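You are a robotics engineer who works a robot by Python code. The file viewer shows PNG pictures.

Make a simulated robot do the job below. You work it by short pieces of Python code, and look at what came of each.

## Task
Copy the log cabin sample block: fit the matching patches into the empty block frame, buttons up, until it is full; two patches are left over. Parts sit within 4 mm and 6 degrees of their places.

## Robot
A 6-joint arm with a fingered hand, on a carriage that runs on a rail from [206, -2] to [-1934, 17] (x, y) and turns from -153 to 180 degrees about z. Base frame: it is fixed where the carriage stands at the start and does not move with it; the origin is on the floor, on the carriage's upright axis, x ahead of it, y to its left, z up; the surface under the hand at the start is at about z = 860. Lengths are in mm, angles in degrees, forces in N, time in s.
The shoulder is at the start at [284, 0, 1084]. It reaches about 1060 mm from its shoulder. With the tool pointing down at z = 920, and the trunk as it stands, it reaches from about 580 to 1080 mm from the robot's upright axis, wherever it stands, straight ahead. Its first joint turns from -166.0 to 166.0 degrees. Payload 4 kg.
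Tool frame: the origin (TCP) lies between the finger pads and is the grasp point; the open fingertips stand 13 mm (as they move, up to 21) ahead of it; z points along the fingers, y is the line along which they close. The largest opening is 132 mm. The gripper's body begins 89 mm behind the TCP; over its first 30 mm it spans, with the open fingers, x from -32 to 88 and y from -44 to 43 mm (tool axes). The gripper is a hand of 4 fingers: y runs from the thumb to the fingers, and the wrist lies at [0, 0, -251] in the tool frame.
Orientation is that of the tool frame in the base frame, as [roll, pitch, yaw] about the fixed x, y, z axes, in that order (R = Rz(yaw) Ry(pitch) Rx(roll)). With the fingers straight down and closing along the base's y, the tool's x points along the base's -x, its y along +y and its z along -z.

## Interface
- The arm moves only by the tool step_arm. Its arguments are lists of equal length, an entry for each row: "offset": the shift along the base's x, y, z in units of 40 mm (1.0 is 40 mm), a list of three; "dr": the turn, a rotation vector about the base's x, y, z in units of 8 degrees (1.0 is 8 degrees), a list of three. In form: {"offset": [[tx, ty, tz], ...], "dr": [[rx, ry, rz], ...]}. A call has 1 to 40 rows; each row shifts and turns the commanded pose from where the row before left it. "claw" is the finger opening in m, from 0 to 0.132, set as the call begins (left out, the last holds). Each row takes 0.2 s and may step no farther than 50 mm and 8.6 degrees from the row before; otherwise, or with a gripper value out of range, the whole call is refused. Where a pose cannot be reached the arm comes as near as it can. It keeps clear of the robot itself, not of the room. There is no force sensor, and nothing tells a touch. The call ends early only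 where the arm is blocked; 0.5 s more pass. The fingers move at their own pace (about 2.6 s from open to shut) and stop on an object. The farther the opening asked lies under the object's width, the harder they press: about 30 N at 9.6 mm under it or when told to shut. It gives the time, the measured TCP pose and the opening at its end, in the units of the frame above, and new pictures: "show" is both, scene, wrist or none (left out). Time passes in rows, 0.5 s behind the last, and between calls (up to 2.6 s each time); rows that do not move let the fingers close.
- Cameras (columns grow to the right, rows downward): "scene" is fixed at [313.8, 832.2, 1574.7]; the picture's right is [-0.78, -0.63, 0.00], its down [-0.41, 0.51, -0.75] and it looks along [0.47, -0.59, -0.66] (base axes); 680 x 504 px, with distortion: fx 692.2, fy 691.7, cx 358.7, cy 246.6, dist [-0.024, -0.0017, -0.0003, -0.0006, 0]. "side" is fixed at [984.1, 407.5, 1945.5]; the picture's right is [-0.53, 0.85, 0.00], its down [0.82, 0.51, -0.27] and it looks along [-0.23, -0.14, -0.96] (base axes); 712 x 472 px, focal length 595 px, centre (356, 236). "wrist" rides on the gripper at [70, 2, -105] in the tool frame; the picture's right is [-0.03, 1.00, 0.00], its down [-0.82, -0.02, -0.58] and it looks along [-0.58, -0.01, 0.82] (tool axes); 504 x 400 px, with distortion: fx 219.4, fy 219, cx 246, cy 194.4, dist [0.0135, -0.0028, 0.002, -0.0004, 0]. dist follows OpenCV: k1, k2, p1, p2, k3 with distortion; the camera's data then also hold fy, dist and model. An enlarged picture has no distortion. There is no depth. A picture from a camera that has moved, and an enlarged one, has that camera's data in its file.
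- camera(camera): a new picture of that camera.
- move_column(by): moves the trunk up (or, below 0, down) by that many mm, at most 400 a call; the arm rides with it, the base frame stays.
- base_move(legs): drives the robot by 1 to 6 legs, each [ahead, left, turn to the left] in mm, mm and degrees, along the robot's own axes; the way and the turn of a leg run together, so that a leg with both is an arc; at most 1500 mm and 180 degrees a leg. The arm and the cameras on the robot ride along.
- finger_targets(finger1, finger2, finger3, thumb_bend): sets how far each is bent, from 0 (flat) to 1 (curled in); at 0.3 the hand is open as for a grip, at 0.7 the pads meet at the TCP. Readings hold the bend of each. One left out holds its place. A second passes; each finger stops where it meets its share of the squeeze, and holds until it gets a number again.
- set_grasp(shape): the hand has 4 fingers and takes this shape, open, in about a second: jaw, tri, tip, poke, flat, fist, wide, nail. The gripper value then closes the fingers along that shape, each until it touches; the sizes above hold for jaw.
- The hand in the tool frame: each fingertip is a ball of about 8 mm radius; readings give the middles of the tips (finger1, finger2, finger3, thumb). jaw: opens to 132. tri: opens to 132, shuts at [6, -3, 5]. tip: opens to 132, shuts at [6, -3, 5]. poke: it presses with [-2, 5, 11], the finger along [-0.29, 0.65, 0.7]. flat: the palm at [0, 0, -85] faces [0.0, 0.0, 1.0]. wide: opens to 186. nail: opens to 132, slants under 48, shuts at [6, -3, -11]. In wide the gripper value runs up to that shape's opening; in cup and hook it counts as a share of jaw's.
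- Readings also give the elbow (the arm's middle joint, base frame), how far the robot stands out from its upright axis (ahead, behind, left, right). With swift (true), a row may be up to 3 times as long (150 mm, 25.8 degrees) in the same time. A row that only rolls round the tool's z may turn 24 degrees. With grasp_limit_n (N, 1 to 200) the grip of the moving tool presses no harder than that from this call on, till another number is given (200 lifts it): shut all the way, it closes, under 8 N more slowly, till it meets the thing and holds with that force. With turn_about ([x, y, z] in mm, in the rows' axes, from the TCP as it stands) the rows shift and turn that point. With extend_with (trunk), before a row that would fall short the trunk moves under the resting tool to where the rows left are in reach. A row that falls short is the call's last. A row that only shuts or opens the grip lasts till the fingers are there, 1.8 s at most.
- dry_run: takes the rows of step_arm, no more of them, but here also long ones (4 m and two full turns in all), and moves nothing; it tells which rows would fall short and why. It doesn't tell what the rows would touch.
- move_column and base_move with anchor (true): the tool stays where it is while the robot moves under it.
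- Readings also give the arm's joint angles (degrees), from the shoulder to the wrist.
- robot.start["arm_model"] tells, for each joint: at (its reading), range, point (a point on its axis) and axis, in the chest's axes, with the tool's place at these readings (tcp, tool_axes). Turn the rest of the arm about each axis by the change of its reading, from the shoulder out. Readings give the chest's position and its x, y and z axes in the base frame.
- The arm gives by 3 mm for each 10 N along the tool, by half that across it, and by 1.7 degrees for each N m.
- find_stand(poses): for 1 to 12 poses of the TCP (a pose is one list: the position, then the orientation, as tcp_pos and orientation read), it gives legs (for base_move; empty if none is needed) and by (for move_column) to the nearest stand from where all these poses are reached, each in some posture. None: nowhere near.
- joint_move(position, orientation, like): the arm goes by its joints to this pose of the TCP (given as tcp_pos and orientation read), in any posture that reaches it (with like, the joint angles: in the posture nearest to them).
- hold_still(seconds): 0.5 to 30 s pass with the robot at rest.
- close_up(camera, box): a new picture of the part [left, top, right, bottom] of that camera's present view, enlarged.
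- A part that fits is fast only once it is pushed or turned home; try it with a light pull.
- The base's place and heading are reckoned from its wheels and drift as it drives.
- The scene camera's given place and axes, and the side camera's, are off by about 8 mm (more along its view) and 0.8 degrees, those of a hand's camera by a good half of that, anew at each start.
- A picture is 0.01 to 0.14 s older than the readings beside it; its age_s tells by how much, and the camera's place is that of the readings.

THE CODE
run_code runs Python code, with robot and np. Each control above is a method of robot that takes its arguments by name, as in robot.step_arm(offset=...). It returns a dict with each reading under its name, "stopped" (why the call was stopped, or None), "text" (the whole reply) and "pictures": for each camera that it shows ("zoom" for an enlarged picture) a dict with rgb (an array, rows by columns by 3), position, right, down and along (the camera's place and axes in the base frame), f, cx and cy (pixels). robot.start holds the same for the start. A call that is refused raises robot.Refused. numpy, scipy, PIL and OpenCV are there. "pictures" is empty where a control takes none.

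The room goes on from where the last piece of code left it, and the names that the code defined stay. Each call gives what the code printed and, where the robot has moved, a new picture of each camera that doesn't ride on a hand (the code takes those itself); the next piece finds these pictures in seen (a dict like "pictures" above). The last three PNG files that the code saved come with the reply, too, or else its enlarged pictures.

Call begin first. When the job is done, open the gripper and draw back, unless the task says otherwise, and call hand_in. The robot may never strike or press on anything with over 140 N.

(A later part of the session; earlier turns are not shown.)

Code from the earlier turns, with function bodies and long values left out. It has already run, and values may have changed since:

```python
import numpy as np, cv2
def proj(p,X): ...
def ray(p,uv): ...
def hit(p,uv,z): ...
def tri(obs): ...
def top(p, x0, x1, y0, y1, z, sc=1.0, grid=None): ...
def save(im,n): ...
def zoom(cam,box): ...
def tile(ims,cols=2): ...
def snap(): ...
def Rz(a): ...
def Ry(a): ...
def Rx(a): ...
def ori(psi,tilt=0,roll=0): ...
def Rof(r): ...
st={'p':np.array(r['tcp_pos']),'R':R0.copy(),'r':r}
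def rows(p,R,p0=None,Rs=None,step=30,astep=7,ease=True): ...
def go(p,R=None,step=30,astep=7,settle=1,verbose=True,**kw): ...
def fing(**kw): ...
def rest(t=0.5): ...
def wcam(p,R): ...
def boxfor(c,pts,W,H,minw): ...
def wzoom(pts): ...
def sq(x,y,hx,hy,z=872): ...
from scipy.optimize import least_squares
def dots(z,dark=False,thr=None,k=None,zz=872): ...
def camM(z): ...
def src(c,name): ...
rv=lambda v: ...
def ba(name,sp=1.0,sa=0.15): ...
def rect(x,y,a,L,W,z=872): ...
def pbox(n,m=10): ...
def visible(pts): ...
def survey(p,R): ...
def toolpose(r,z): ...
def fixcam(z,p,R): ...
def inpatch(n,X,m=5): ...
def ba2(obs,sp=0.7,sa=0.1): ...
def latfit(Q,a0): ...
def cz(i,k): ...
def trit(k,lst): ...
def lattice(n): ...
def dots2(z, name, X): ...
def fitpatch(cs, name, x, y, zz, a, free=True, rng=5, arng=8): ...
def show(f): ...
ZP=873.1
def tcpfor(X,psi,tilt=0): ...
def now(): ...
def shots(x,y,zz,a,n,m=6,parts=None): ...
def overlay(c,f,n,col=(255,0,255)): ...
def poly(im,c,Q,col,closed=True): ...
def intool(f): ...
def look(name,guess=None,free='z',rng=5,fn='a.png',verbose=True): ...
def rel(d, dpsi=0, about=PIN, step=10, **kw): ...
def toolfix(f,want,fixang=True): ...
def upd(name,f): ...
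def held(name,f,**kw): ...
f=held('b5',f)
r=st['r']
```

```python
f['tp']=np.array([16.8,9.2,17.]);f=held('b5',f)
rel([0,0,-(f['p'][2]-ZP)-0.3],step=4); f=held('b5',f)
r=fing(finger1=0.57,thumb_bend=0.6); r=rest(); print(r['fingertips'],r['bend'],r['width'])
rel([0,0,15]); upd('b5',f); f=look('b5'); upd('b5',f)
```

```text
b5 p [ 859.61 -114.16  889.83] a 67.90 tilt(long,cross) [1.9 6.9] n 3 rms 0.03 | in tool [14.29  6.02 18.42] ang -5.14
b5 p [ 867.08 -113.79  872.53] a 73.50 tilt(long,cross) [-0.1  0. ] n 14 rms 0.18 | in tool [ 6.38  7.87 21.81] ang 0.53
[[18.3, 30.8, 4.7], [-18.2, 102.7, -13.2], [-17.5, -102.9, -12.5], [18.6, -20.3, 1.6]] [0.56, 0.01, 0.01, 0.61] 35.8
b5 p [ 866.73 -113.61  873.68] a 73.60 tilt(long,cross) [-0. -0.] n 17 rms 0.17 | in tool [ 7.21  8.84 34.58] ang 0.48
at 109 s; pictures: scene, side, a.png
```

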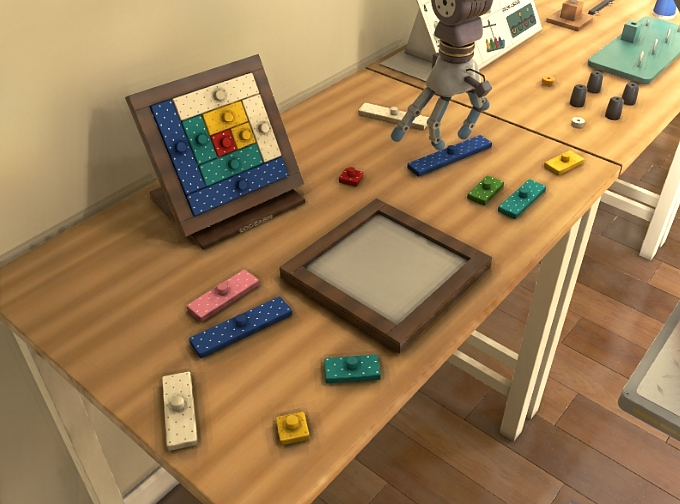

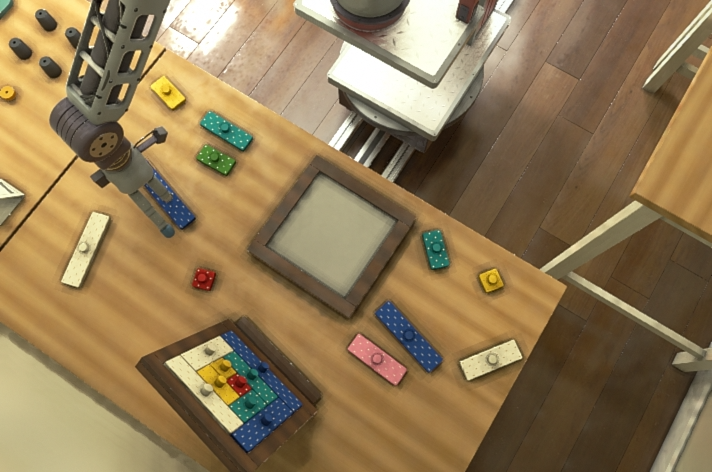

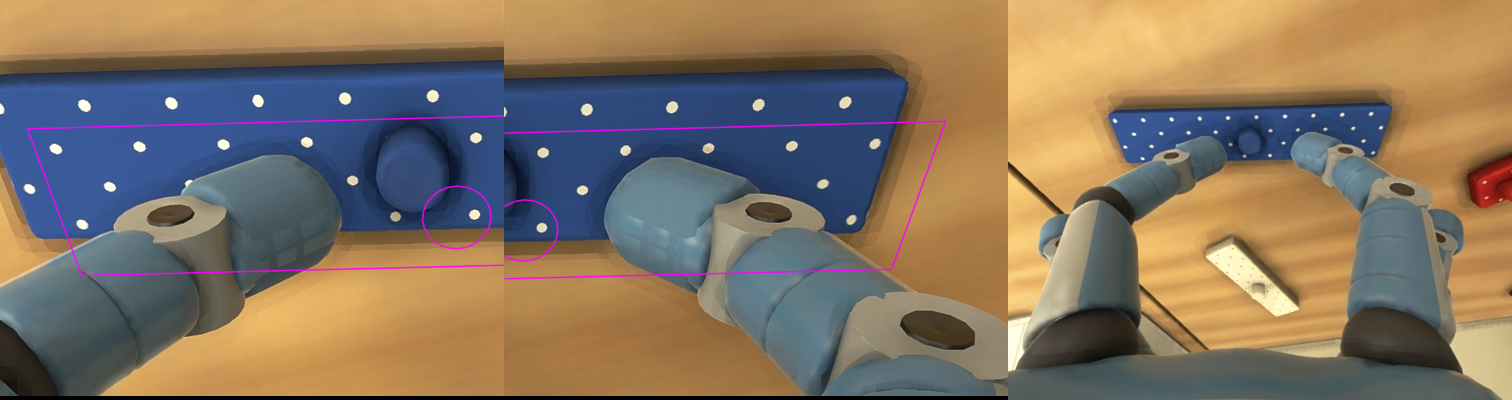

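```python
f=look('b5',rng=15); upd('b5',f)
rel([0,0,15])
for b in (0.55,0.6,0.62,0.64,0.655,0.67,0.64,0.62,0.6):
    fing(finger1=b,thumb_bend=b); r=rest(); print(b,r['fingertips'][0],r['fingertips'][3],r['bend'],r['width'])
print(r['text'])
```

```text
b5 p [ 855.64 -119.7   873.65] a 73.60 tilt(long,cross) [-0. -0.] n 27 rms 0.16 | in tool [16.   -0.19 34.52] ang 0.48
0.55 [18.2, 32.4, 5.1] [17.9, -27.0, 1.9] [0.55, 0.01, 0.01, 0.55] 45.3
0.6 [18.1, 24.8, 5.3] [17.7, -19.7, 1.8] [0.6, 0.01, 0.01, 0.6] 30.1
0.62 [18.0, 21.5, 5.7] [17.8, -17.2, 3.8] [0.62, 0.01, 0.01, 0.63] 23.7
0.64 [17.6, 17.8, 5.4] [17.7, -15.4, 3.3] [0.64, 0.01, 0.01, 0.64] 17.5
0.655 [17.3, 16.2, 4.5] [18.3, -12.8, 2.9] [0.65, 0.01, 0.01, 0.66] 13.8
0.67 [17.6, 13.3, 4.9] [17.7, -9.8, 2.4] [0.67, 0.01, 0.01, 0.67] 8.3
0.64 [18.3, 17.6, 5.1] [17.4, -14.8, 3.2] [0.64, 0.01, 0.01, 0.64] 18.1
0.62 [18.8, 21.5, 5.3] [18.2, -18.8, 3.1] [0.62, 0.01, 0.01, 0.62] 23.6
0.6 [17.6, 24.2, 5.2] [18.2, -20.6, 1.9] [0.6, 0.01, 0.01, 0.6] 28.9
t: 123.8
tcp_pos: [871.0, -123.0, 921.0]
orientation: [179.8, 0.0, 163.1]
width: 28.9
shape: fingers
bend: [0.6, 0.01, 0.01, 0.6]
fingertips: [[17.6, 24.2, 5.2], [-18.2, 102.7, -13.2], [-17.5, -102.9, -12.5], [18.2, -20.6, 1.9]]
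joint angles: [11.9, 38.1, 0.0, 93.7, 0.3, 48.3, -85.2]
elbow: [567.8, -59.1, 1393.7]
trunk travel left (down, up): [-400.0, 228.0]
robot x, y, heading: [-0.1, 3.0, 0.1]
stands out: [930.0, 2166.0, 248.0, 240.0]
chest position: [282.8, 0.5, 1084.2]
chest axes: [[1.0, 0.0, 0.0], [0.0, 1.0, 0.0], [0.0, 0.0, 1.0]]
at 124 s; pictures: scene, side, a.png
```

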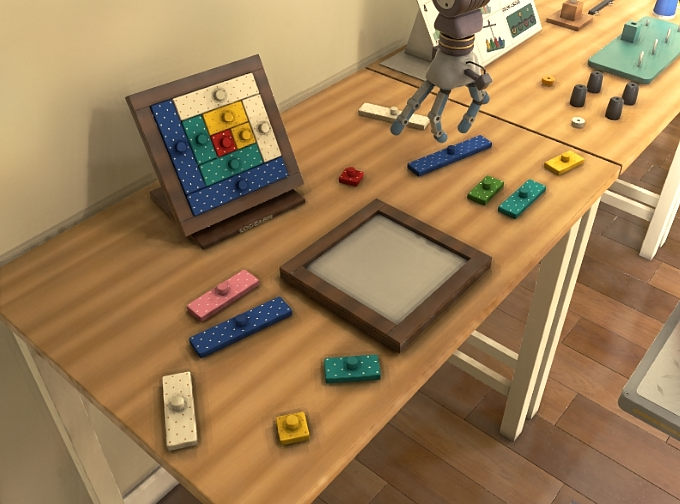

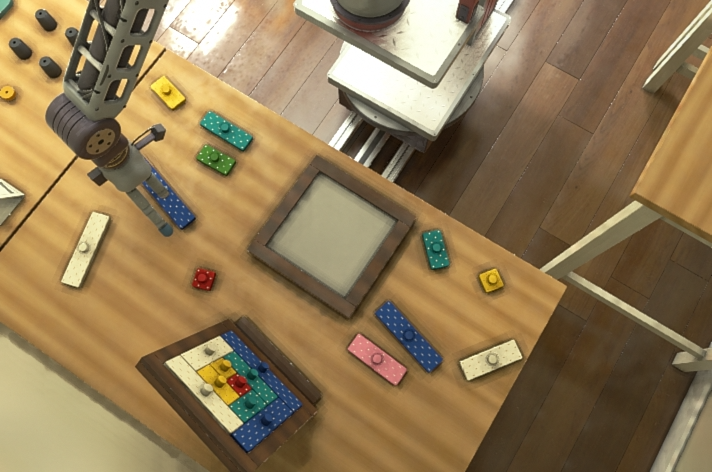

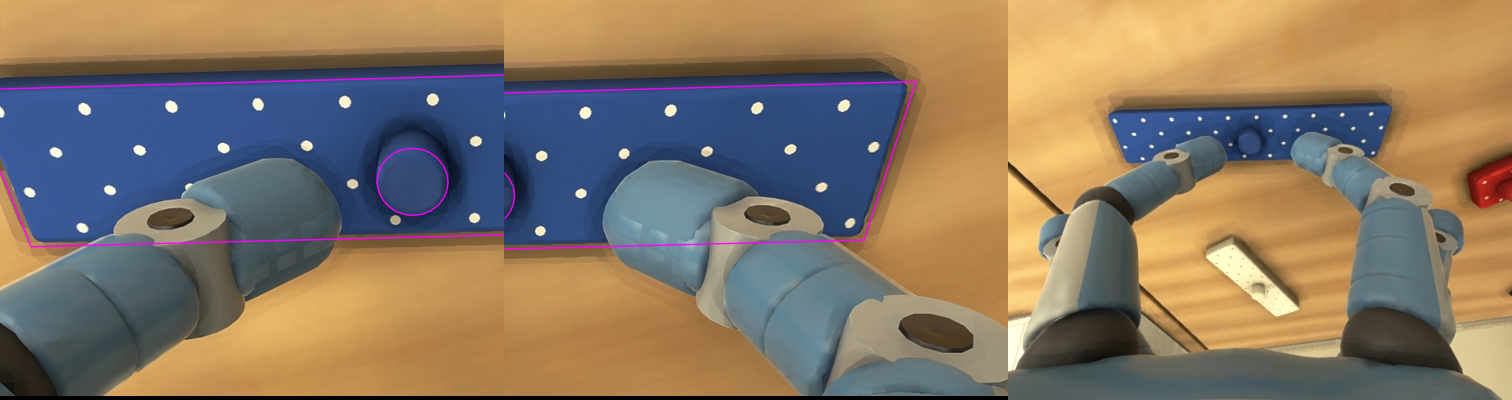

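```python
def claw(c,n=6,**kw):
    r=robot.step_arm(offset=[[0,0,0]]*n,dr=[[0,0,0]]*n,claw=c,**kw);st['r']=r;return r
def tips(): r=st['r'];print('  tips',r['fingertips'],r['bend'],'w',r['width'],r['shape'])
robot.set_grasp(shape='tip'); claw(0.028,14); tips()
f=look('b5',fn=None)
for zt in (24,16,14.3):
    d,da=toolfix(f,[18,0,zt]); rel(d,da); f=look('b5',fn=None)
tips()
claw(0.008,8,grasp_limit_n=12); tips()
f=held('b5',f,rng=8); tips()
save(tile([zoom('wrist',[186,105,306,200])['rgb'],zoom('scene',[400,95,513,180])['rgb']]),'b.png')
```

```text
tips [[18.5, 22.2, 5.0], [-17.6, 20.8, 5.7], [-18.0, -20.8, 4.8], [18.1, -21.4, 5.6]] [0.62, 0.62, 0.62, 0.61] w 28.3 tip
b5 p [ 856.21 -120.05  872.45] a 73.50 tilt(long,cross) [ 0. -0.] n 30 rms 0.15 | in tool [15.92 -2.53 48.58] ang 0.48
b5 p [ 856.38 -120.41  872.87] a 73.56 tilt(long,cross) [ 0. -0.] n 28 rms 0.14 | in tool [19.42  1.48 24.78] ang 0.48
b5 p [ 855.46 -119.63  872.76] a 73.51 tilt(long,cross) [ 0. -0.] n 25 rms 0.23 | in tool [16.97  0.12 16.04] ang -0.03
b5 p [ 855.69 -120.18  873.74] a 73.58 tilt(long,cross) [-0. -0.] n 25 rms 0.19 | in tool [17.83 -1.08 13.67] ang -0.01
  tips [[18.5, 22.2, 5.0], [-17.6, 20.8, 5.7], [-18.0, -20.8, 4.8], [18.1, -21.4, 5.6]] [0.62, 0.62, 0.62, 0.61] w 28.3 tip
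  tips [[18.4, 12.9, 4.4], [-17.8, 6.8, 2.6], [-17.8, -6.9, 2.6], [17.4, -12.3, 4.6]] [0.67, 0.71, 0.71, 0.67] w 10.6 tip
b5 p [ 856.3  -119.37  873.73] a 73.56 tilt(long,cross) [ 0.  -0.2] n 25 rms 0.20 | in tool [17.48 -0.15 13.69] ang -0.02
  tips [[18.4, 12.9, 4.4], [-17.8, 7.4, 3.3], [-17.8, -6.6, 2.6], [18.6, -13.6, 4.6]] [0.67, 0.71, 0.71, 0.67] w 9.8 tip
at 138 s; pictures: scene, side, a.png, b.png
```

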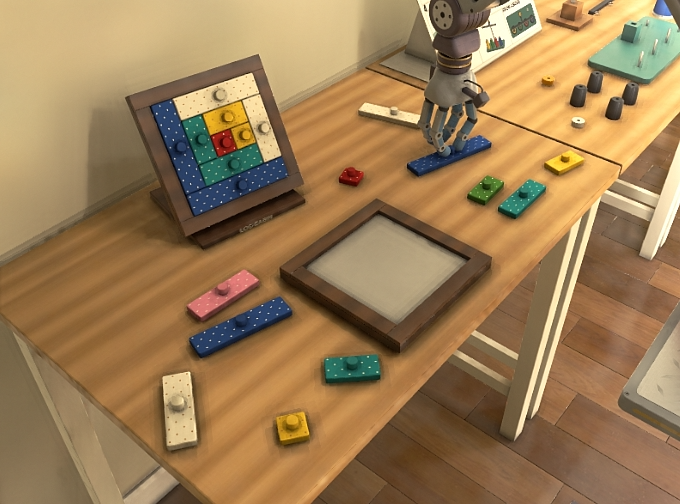

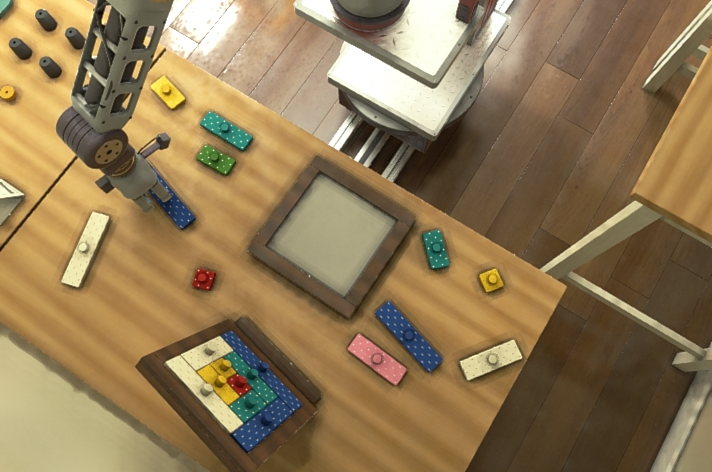

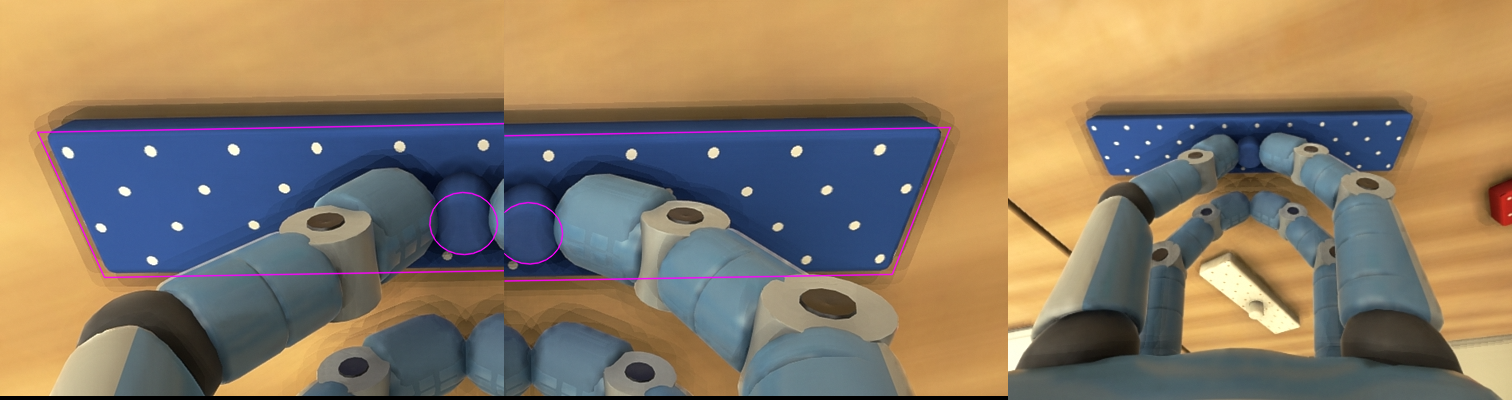

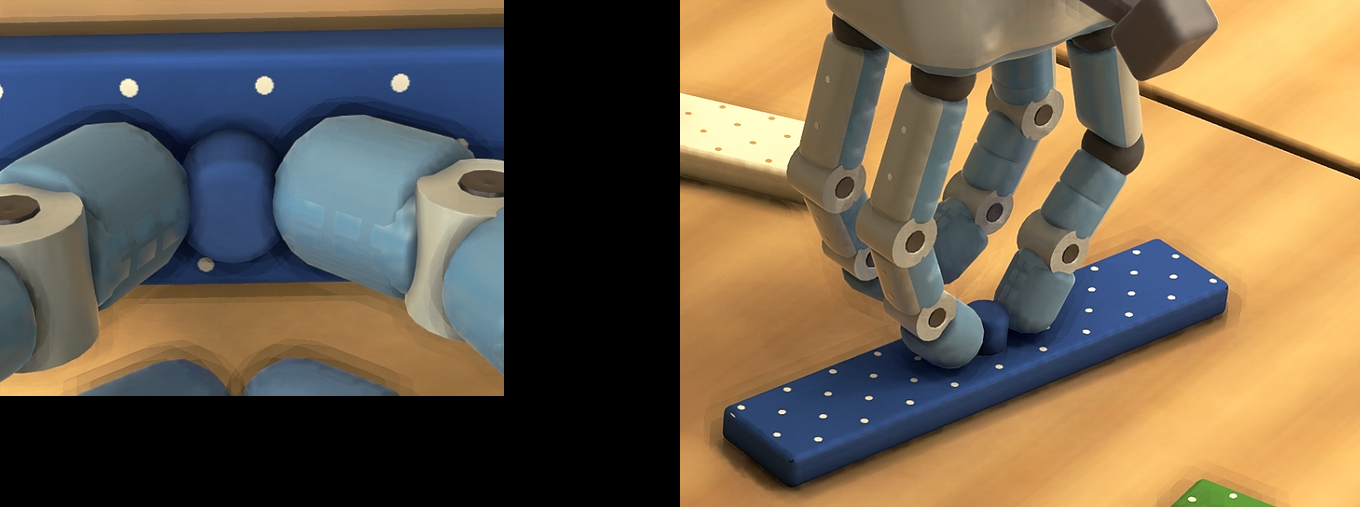

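```python
fing(finger2=0.0,finger3=0.0); rest(2); tips()
f=held('b5',f,rng=8,fn=None)
rel([0,0,8],step=4); f=held('b5',f,rng=8,fn=None); tips()
rest(5); f=held('b5',f,rng=8); tips()
save(tile([zoom('wrist',[186,105,306,200])['rgb'],zoom('scene',[400,95,513,180])['rgb']]),'b.png')
```

```text
tips [[18.4, 12.9, 4.4], [-17.9, 37.2, 9.9], [-17.5, -36.7, 9.8], [18.6, -13.6, 4.6]] [0.67, 0.51, 0.51, 0.67] w 10.9 fingers
b5 p [ 856.32 -119.33  873.75] a 73.55 tilt(long,cross) [-0.  -0.2] n 25 rms 0.18 | in tool [17.48 -0.08 13.62] ang -0.04
b5 p [ 856.3  -119.64  880.05] a 73.61 tilt(long,cross) [ 0.1 -0. ] n 25 rms 0.18 | in tool [17.49 -0.06 13.67] ang -0.02
  tips [[18.4, 12.9, 4.4], [-17.9, 37.2, 9.9], [-17.5, -36.7, 9.8], [18.6, -13.6, 4.6]] [0.67, 0.51, 0.51, 0.67] w 10.9 fingers
b5 p [ 856.3  -119.74  880.05] a 73.61 tilt(long,cross) [ 0.1 -0. ] n 25 rms 0.18 | in tool [17.49 -0.06 13.67] ang -0.02
  tips [[18.4, 12.9, 4.4], [-17.9, 37.2, 9.9], [-17.5, -36.7, 9.8], [18.6, -13.6, 4.6]] [0.67, 0.51, 0.51, 0.67] w 10.9 fingers
at 150 s; pictures: scene, side, a.png, b.png
```

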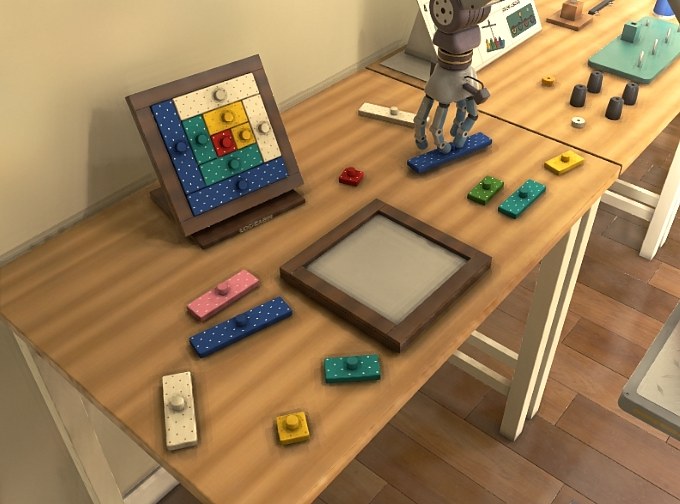

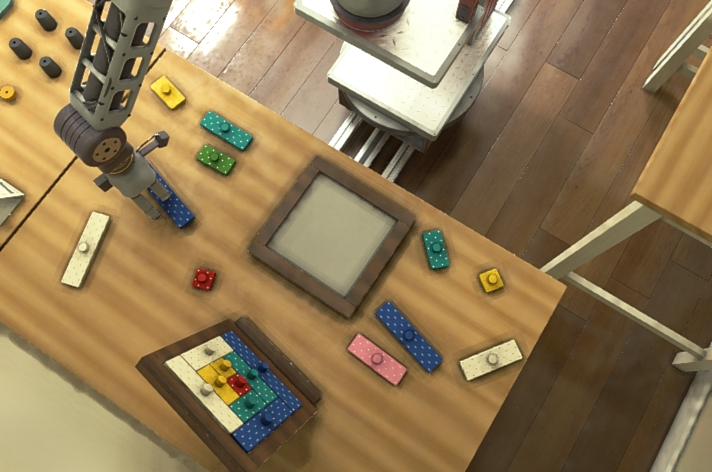

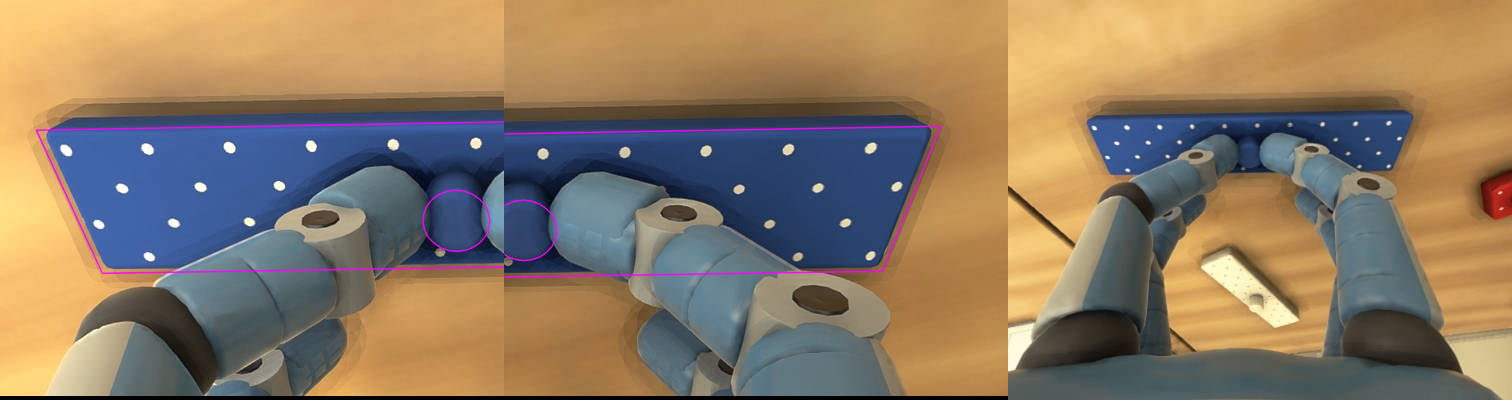

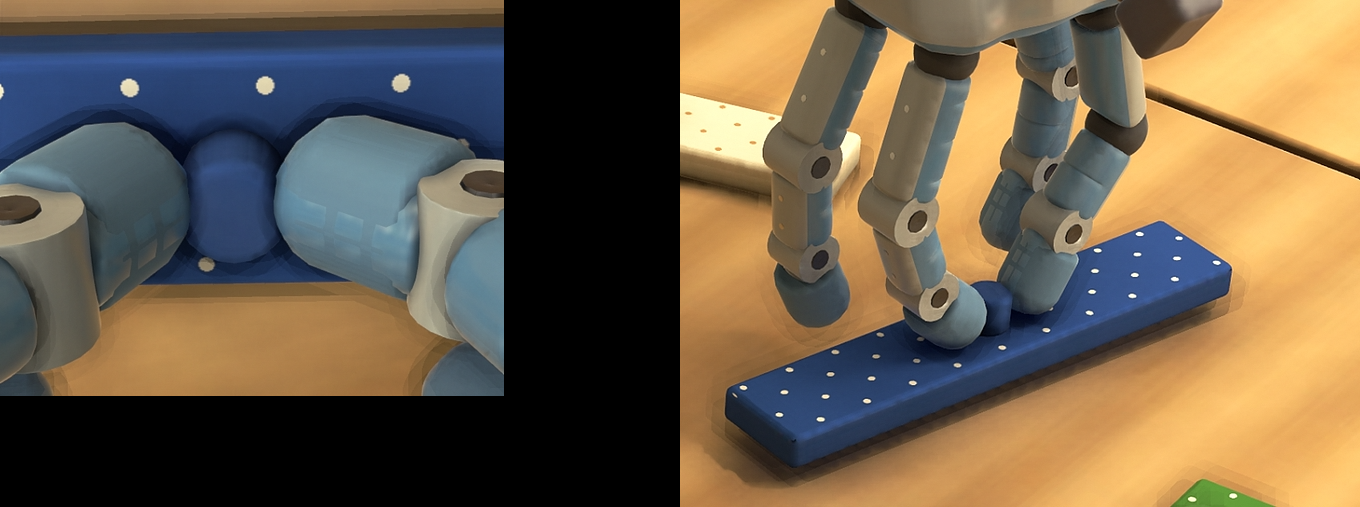

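```python
for k in range(3):
    r=fing(finger2=0.0,finger3=0.0); tips(); print(r['stopped']); rest(1.5); tips()
    if max(st['r']['bend'][1:3])<0.05: break
f=held('b5',f,rng=8)
```

```text
tips [[18.4, 12.9, 4.4], [-18.0, 62.3, 6.9], [-18.3, -62.1, 7.7], [18.6, -13.6, 4.6]] [0.67, 0.37, 0.37, 0.67] w 10.8 fingers
None
  tips [[18.4, 12.9, 4.4], [-18.2, 65.6, 6.9], [-18.3, -65.2, 7.3], [18.6, -13.6, 4.6]] [0.67, 0.35, 0.35, 0.67] w 10.9 fingers
  tips [[18.4, 12.9, 4.4], [-17.7, 86.0, -2.6], [-17.9, -86.1, -2.3], [17.7, -12.4, 4.7]] [0.67, 0.19, 0.19, 0.67] w 10.8 fingers
None
  tips [[18.4, 12.9, 4.4], [-18.2, 89.1, -3.7], [-18.4, -88.9, -2.6], [17.7, -12.4, 4.7]] [0.67, 0.16, 0.16, 0.67] w 10.8 fingers
  tips [[18.4, 12.9, 4.4], [-18.3, 98.7, -10.1], [-17.8, -99.2, -10.2], [17.7, -12.4, 4.7]] [0.67, 0.05, 0.06, 0.67] w 10.8 fingers
None
  tips [[18.4, 12.9, 4.4], [-17.7, 99.8, -10.2], [-17.8, -99.2, -10.2], [17.7, -12.4, 4.7]] [0.67, 0.05, 0.05, 0.67] w 10.8 fingers
b5 p [ 856.22 -119.75  880.32] a 73.67 tilt(long,cross) [-0.9  0.3] n 25 rms 0.19 | in tool [17.54 -0.19 13.4 ] ang 0.05
at 159 s; pictures: scene, side, a.png
```

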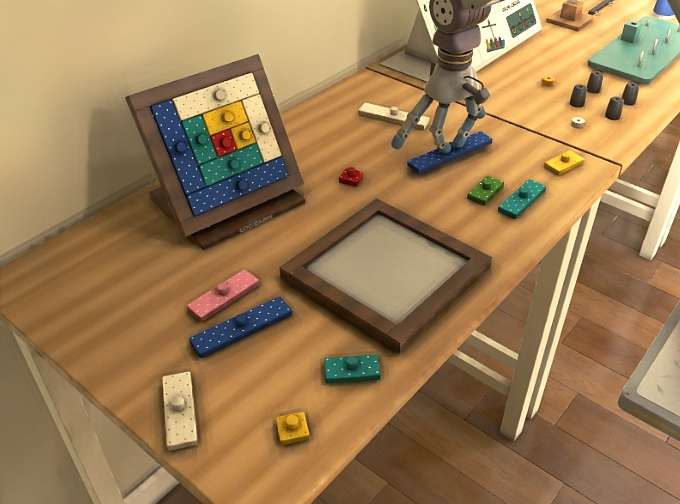

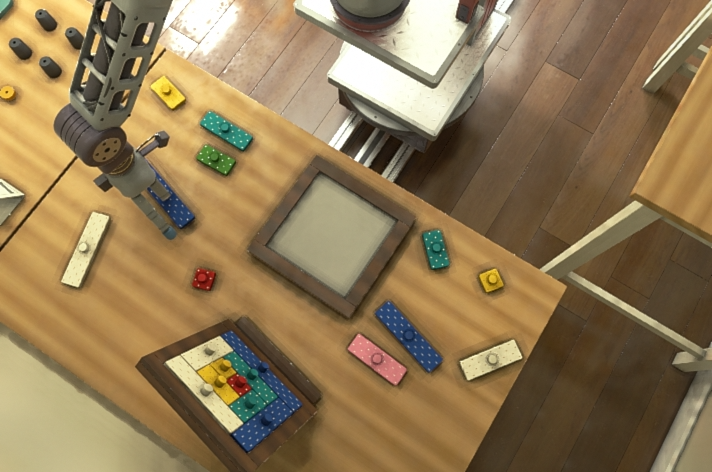

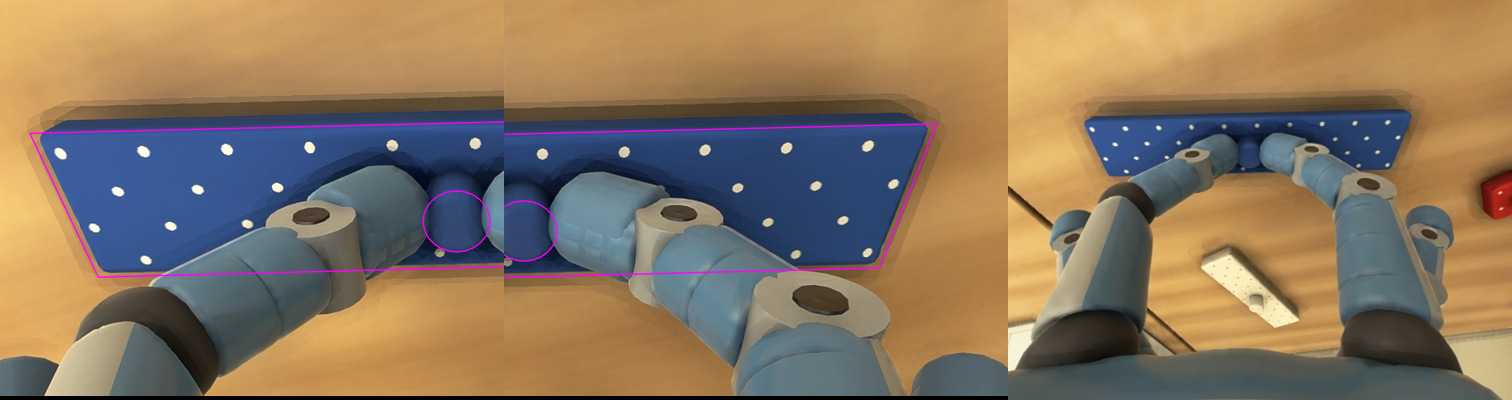

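```python
FR=dict(c=np.array([754.9,209.8]),th=-1.36,zf=878.3,zr=885.0,h=90.25)
def fw(a,b,z): return np.r_[FR['c']+Rz(FR['th'])[:2,:2]@[a,b],z]
def wf(X): return (np.asarray(X)[...,:2]-FR['c'])@Rz(FR['th'])[:2,:2]
def carry(f,X,psi,step=20,astep=5,level=True):
    # put the held patch's top centre at X (by readings), long axis (tool y) at psi+90
    R=ori(psi-f['ta']); pp,RR=st['pose'];off=st['off']
    return go(np.asarray(X)-R@f['tp']-off,R,step=step,astep=astep,verbose=False)
def setoff(): st['off']=st['pose'][0]-st['p']; return st['off']
print(setoff())
rel([0,0,45],step=10)
carry(f,fw(-66,0,925),FR['th']); f=held('b5',f,fn=None); print(setoff())
carry(f,fw(-66,0,900),FR['th'],step=10); f=held('b5',f); print(wf(f['p']),setoff())
def ftop(c,a0,a1,b0,b1,z,sc):
    A,B=np.meshgrid(a1-np.arange(int((a1-a0)*sc))/sc,b1-np.arange(int((b1-b0)*sc))/sc,indexing='ij')
    XY=np.stack([A,B],-1)@Rz(FR['th'])[:2,:2].T+FR['c']
    uv=proj(c,np.concatenate([XY,np.full(A.shape+(1,),z)],-1)).astype(np.float32)
    return cv2.remap(c['rgb'],uv[...,0],uv[...,1],cv2.INTER_CUBIC)
def fzoom(a,b,ha,hb,z=882): return fixcam(wzoom(np.array([fw(a+i*ha,b+j*hb,z) for i in(-1,1) for j in(-1,1)])),*st['pose'])
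def drawframe(im,c):
    h=FR['h']
    poly(im,c,np.array([fw(i*h,j*h,FR['zf']) for i,j in((-1,-1),(1,-1),(1,1),(-1,1))]),(0,255,0))
    poly(im,c,np.array([fw(i*h,j*h,FR['zr']) for i,j in((-1,-1),(1,-1),(1,1),(-1,1))]),(255,0,0))
    return im
zs=[fzoom(-75,-88,25,20),fzoom(-75,88,25,20),fzoom(70,0,30,60)]
save(tile([c['rgb'] for c in zs]+[drawframe(overlay(c,f,5),c) for c in zs],3),'b.png')
```

```text
[-0.55781432 -2.02353265 -1.4445403 ]
b5 p [687.73 211.56 925.94] a 88.74 tilt(long,cross) [-1.1  0.6] n 25 rms 0.19 | in tool [17.41 -0.16 13.42] ang 0.01
[-1.84912057 -1.84361135 -0.51686837]
b5 p [688.08 211.08 900.91] a 88.72 tilt(long,cross) [-1.   0.5] n 25 rms 0.21 | in tool [17.4  -0.16 13.44] ang 0.01
[-66.82693735  -0.3057821 ] [-2.67495535 -2.14687623  0.38914892]
at 169 s; pictures: scene, side, a.png, b.png
```

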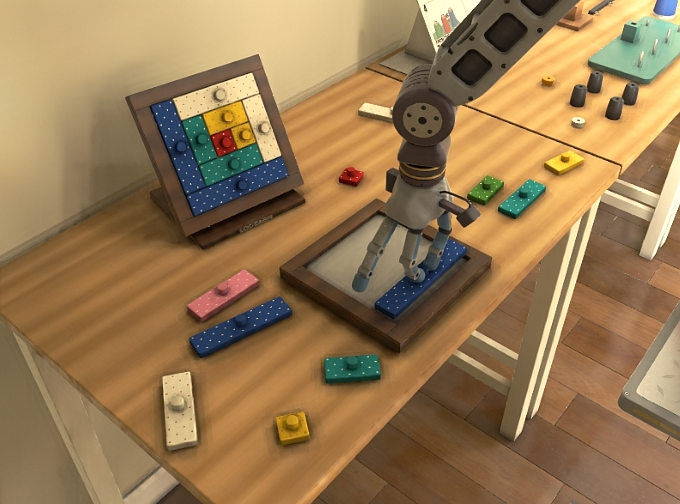

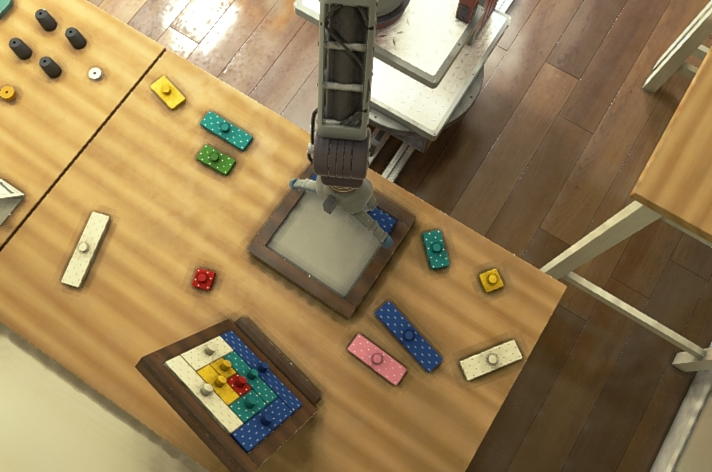

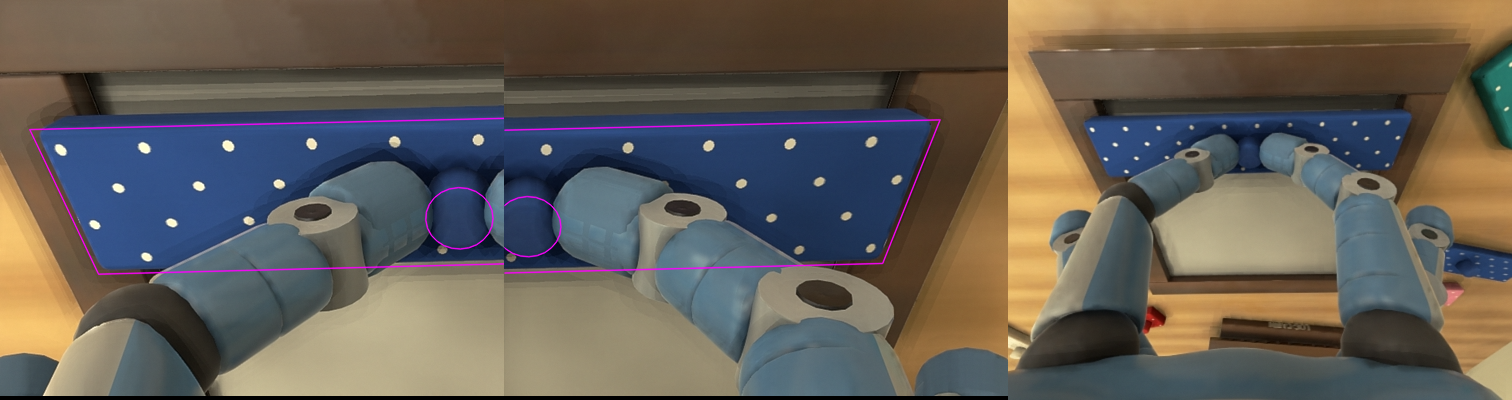

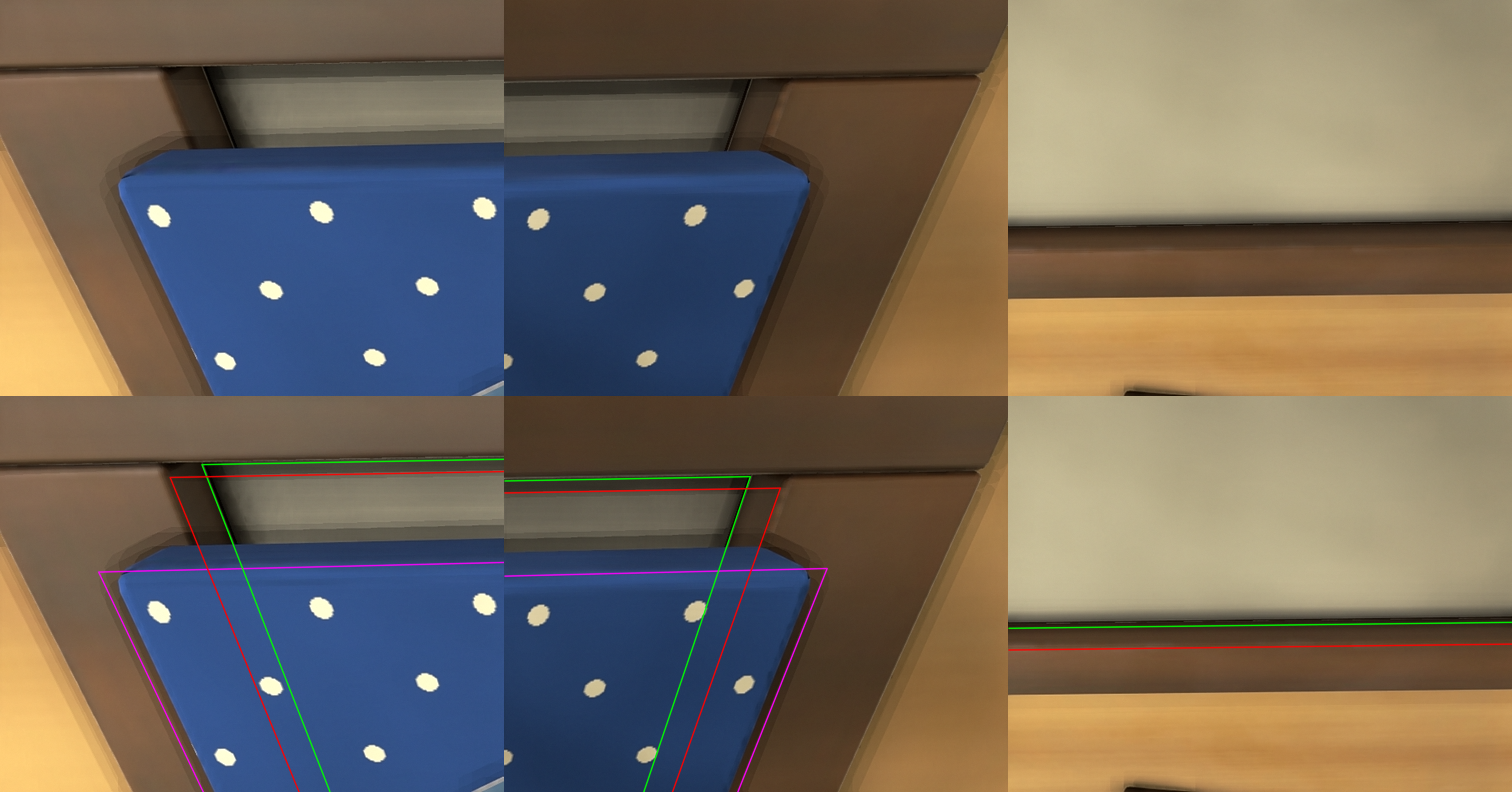

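```python
def wallpt(w,s,t,z):
    # w: 0 near,1 far,2 right,3 left ; s along the wall, t outward from the inner face
    h=FR['h'];s=np.asarray(s,float);t=np.asarray(t,float)
    a,b={0:(-h-t,s),1:(h+t,s),2:(s,-h-t),3:(s,h+t)}[w];a,b=np.broadcast_arrays(a,b)
    XY=np.stack([a,b],-1)@Rz(FR['th'])[:2,:2].T+FR['c']
    return np.concatenate([XY,np.full(a.shape+(1,),z)],-1)
def profile(c,w,s0,s1,z,T):
    S=np.arange(s0,s1,0.25)
    uv=proj(c,wallpt(w,S[:,None],T[None],z)).astype(np.float32)
    return cv2.remap(c['rgb'].astype(np.float32),uv[...,0],uv[...,1],cv2.INTER_LINEAR).mean(0)
T=np.arange(-3,3.6,0.2)
for c,w,s0,s1,z in[(zs[0],2,-89,-80,FR['zf']),(zs[1],3,-89,-80,FR['zf']),(zs[0],0,-80,-50,FR['zr']),(zs[1],0,55,80,FR['zr']),(zs[2],1,-40,40,FR['zf'])]:
    pr=profile(c,w,s0,s1,z,T);print(w);print(' L',pr.mean(1).round().astype(int));print(' C',(100*(pr[:,0]-pr[:,1])/(pr[:,0]+pr[:,1])).round().astype(int))
print(T.round(1))
```

```text
2
 L [74 70 66 58 53 48 43 39 35 31 26 22 12  5 29 32 25 28 30 32 34 36 38 39 39 40 40 41 41 41 42 42 42]
 C [ 2  2  2  2  3  3  3  3  3  3  4  4  5 12  5  8 13 13 13 12 12 11 11 11 10 10 10 10  9  9  9  9  9]
3
 L [71 70 70 69 65 60 57 55 53 51 48 45 40 36 19 26 48 39 42 44 46 48 49 50 51 52 51 52 51 51 51 51 51]
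 C [1 1 1 1 1 1 1 1 1 1 1 0 0 1 7 6 4 7 7 7 7 7 7 7 7 7 7 7 7 7 7 7 7]
0
 L [116 116 116 116 115 114 114 114 113 111 111 110 111  99  97  96  73  66  64  62  62  61  60  65  55  60  74  84  89  91  92  92  93]
 C [ 3  3  3  3  3  3  3  3  3  3  3  3  2  3  2  2  3  3  3  3  3  3  3  5 10 11 10  9  9  9  8  8  8]
0
 L [83 84 84 83 82 82 82 83 82 81 80 80 79 71 69 66 44 42 41 41 41 40 39 61 47 41 45 52 53 53 53 53 53]
 C [ 3  3  3  3  3  3  3  3  3  3  3  3  3  3  3  3  4  4  4  4  4  4  4  4  8 12 13 13 13 13 13 13 13]
1
 L [68 53 37 28 29 32 33 31 30 30 31 32 33 33 34 36 37 38 39 40 41 42 43 44 45 46 47 49 50 51 52 53 54]
 C [ 4  5  8 12 12 12 13 14 15 16 16 16 16 16 16 16 16 16 16 16 16 16 16 16 16 16 16 16 15 15 15 15 15]
[-3.  -2.8 -2.6 -2.4 -2.2 -2.  -1.8 -1.6 -1.4 -1.2 -1.  -0.8 -0.6 -0.4 -0.2  0.   0.2  0.4  0.6  0.8  1.   1.2  1.4  1.6  1.8  2.   2.2  2.4  2.6  2.8  3.
  3.2  3.4]
at 169 s; pictures: none, as the robot has not moved
```

```python
def walledges(cs,z_of=None):
    out=[];T=np.arange(-5,5.01,0.1)
    for c in cs:
        ca,cb=wf(c['position']);H,W=c['rgb'].shape[:2]
        for w in range(4):
            inside={0:ca>-FR['h'],1:ca<FR['h'],2:cb>-FR['h'],3:cb<FR['h']}[w]
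            z=FR['zf'] if inside else FR['zr']-0.3
            for s0 in np.arange(-87,84,4.):
                uv=proj(c,wallpt(w,np.array([s0,s0+4])[:,None],np.array([-5,5.])[None],z)).reshape(-1,2)
                if (uv<1).any() or (uv[:,0]>W-2).any() or (uv[:,1]>H-2).any(): continue
                pr=profile(c,w,s0,s0+4,z,T);C=100*(pr[:,0]-pr[:,1])/(pr[:,0]+pr[:,1]+1);B=pr[:,2]/(pr[:,1]+1)
                k=np.argmax(C>5.3)
                if k<10 or k>len(T)-16: continue
                if not((C[:k-5]>-1.5).all() and (B[:k-5]<1.0).all() and (B[:k-5]>0.6).all() and C[k+5:k+15].min()>5): continue
                X=wallpt(w,s0+2,T[k]-0.05,z);out.append((w,c['position'],X,z))
    return out
def fitframe(cs,verbose=True):
    E=walledges(cs);h=FR['h']
    def f(q):
        e=[]
        for w,C,X,z in E:
            Y=C+(X-C)*(z+q[3]-C[2])/(z-C[2]);a,b=(wf(Y)-q[:2])@Rz(q[2])[:2,:2]
            e.append({0:-h-a,1:a-h,2:-h-b,3:b-h}[w]/0.15)
        return np.r_[e,q[:2]/3,q[2]/0.3,q[3]/0.7]
    o=least_squares(f,np.zeros(4),loss='cauchy');q=o.x
    if verbose: print('  frame offset',q.round(2),'edges',[sum(e[0]==w for e in E) for w in range(4)],'med res',np.median(np.abs(o.fun[:-4])).round(2)*0.15)
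    return q
def inframe(f,q):
    a,b=(wf(f['p'])-q[:2])@Rz(q[2])[:2,:2];return np.array([a,b,f['p'][2]-q[3],f['a']-FR['th']-q[2]])
def b5state():
    global f,zs
    f=held('b5',f,verbose=False);zs=[fzoom(-75,-80,25,25),fzoom(-75,80,25,25),fzoom(70,0,30,60)]
    q=fitframe(zs);s_=inframe(f,q);print('a,b,z,ang',s_.round(2),'tilt',f['tilt'].round(2),'tool',f['tp'].round(2),f['n']);return s_
def fmove(da,db,dz,dang=0,step=3): rel(np.r_[Rz(FR['th'])[:2,:2]@[da,db],dz],dang,step=step)
s_=b5state()
fmove(-67-s_[0],0.15-s_[1],897.5-s_[2]); s_=b5state()
```

```text
frame offset [-1.42  0.23  0.03 -0.96] edges [17, 33, 1, 1] med res 0.0345
a,b,z,ang [-65.41  -0.5  901.86  90.05] tilt [-1.02  0.49] tool [17.4  -0.16 13.44] 25
  frame offset [-0.61  0.48  0.05 -1.35] edges [14, 33, 1, 1] med res 0.0315
a,b,z,ang [-67.02  -0.32 898.22  90.  ] tilt [-1.06  0.52] tool [17.4  -0.16 13.42] 25
at 172 s; pictures: scene, side, a.png
```

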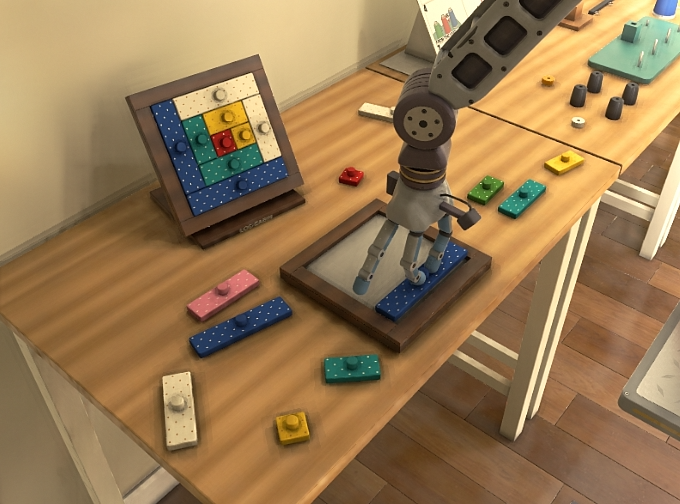

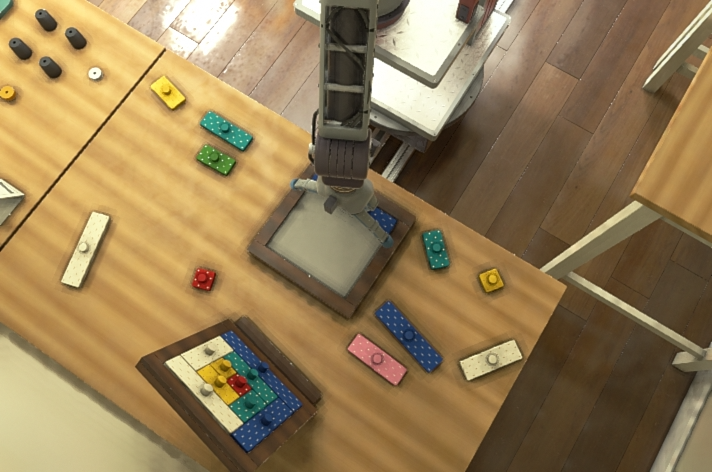

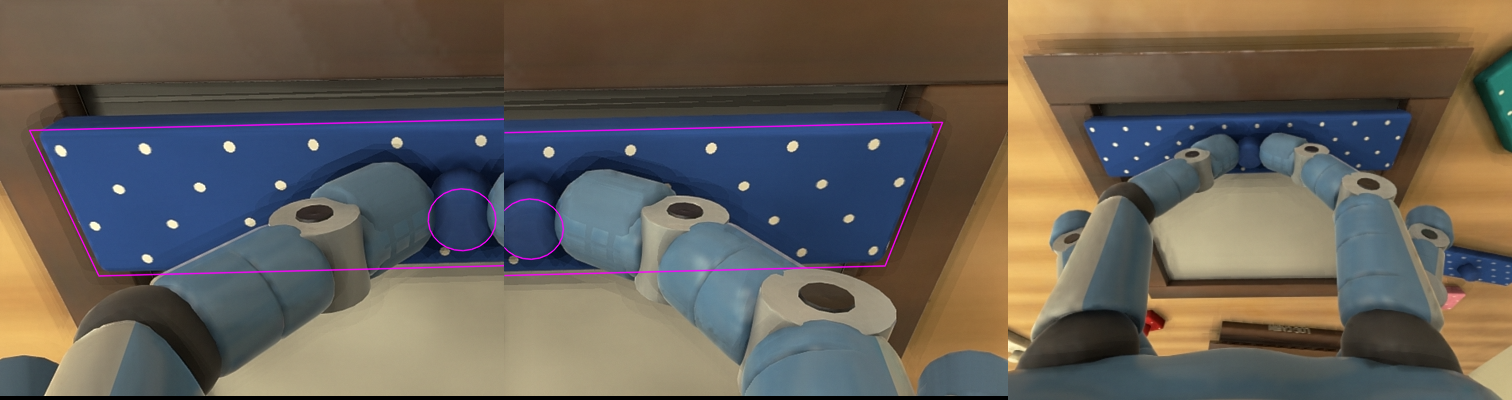

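```python
for zt in (895.2,892.5,890.5):
    fmove(0,np.clip(0.1-s_[1],-0.6,0.6),zt-s_[2]); s_=b5state()
    if abs(f['tilt'][0]+1)>1: break
save(tile([c['rgb'] for c in zs[:2]]+[zoom('scene',[350,225,490,330])['rgb']],3),'b.png')
```

```text
frame offset [ 0.85  0.12 -0.02 -1.11] edges [13, 33, 0, 1] med res 0.015
a,b,z,ang [-67.86   0.83 894.75  89.81] tilt [0.05 0.25] tool [17.25 -0.87 13.31] 25
at 174 s; pictures: scene, side, a.png
```

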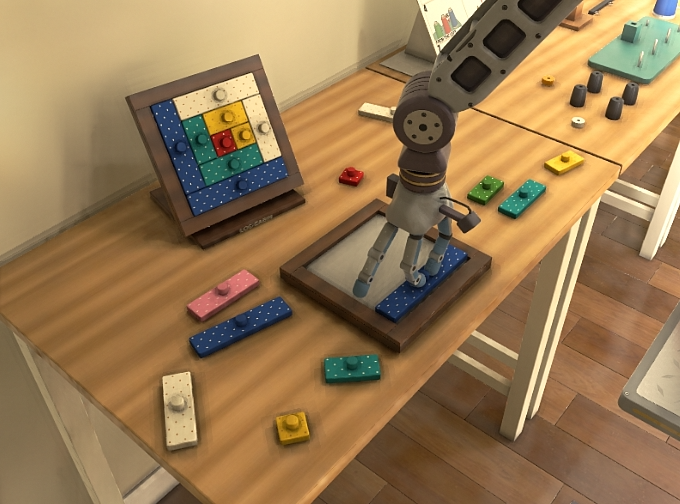

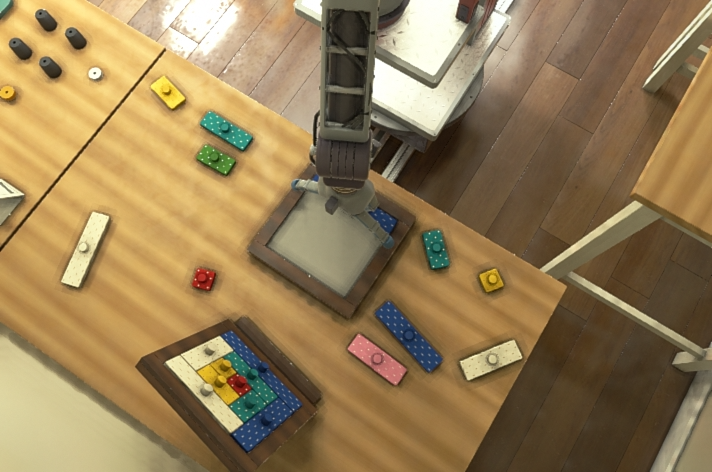

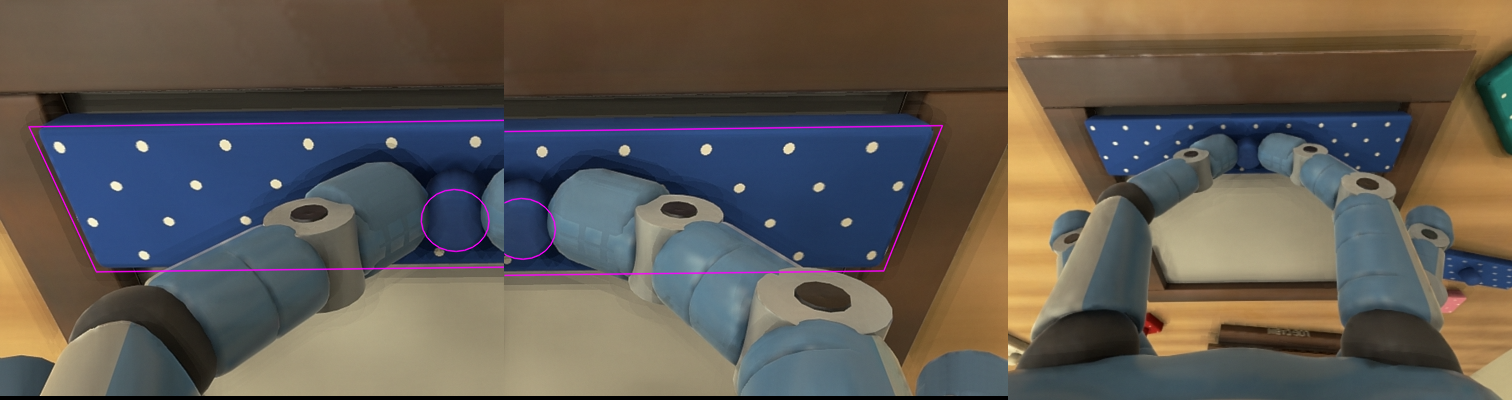

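```python
fmove(0,0,-1.2); s_=b5state()
for k in range(4):
    fmove(0,-0.7,0); s_=b5state()
    if s_[1]<0.3: break
save(tile([c['rgb'] for c in zs[:2]]+[zoom('scene',[350,225,490,330])['rgb']],3),'d.png')
```

```text
frame offset [-1.47  0.03 -0.19 -0.09] edges [0, 33, 0, 1] med res 0.028499999999999998
a,b,z,ang [-66.04   0.63 892.42  90.23] tilt [0.98 0.54] tool [17.42 -0.97 13.32] 25
  frame offset [-1.41  0.   -0.11 -0.09] edges [0, 33, 0, 0] med res 0.0315
a,b,z,ang [-66.35   0.07 892.05  90.17] tilt [1.07 0.58] tool [17.34 -0.72 13.38] 25
at 177 s; pictures: scene, side, a.png
```

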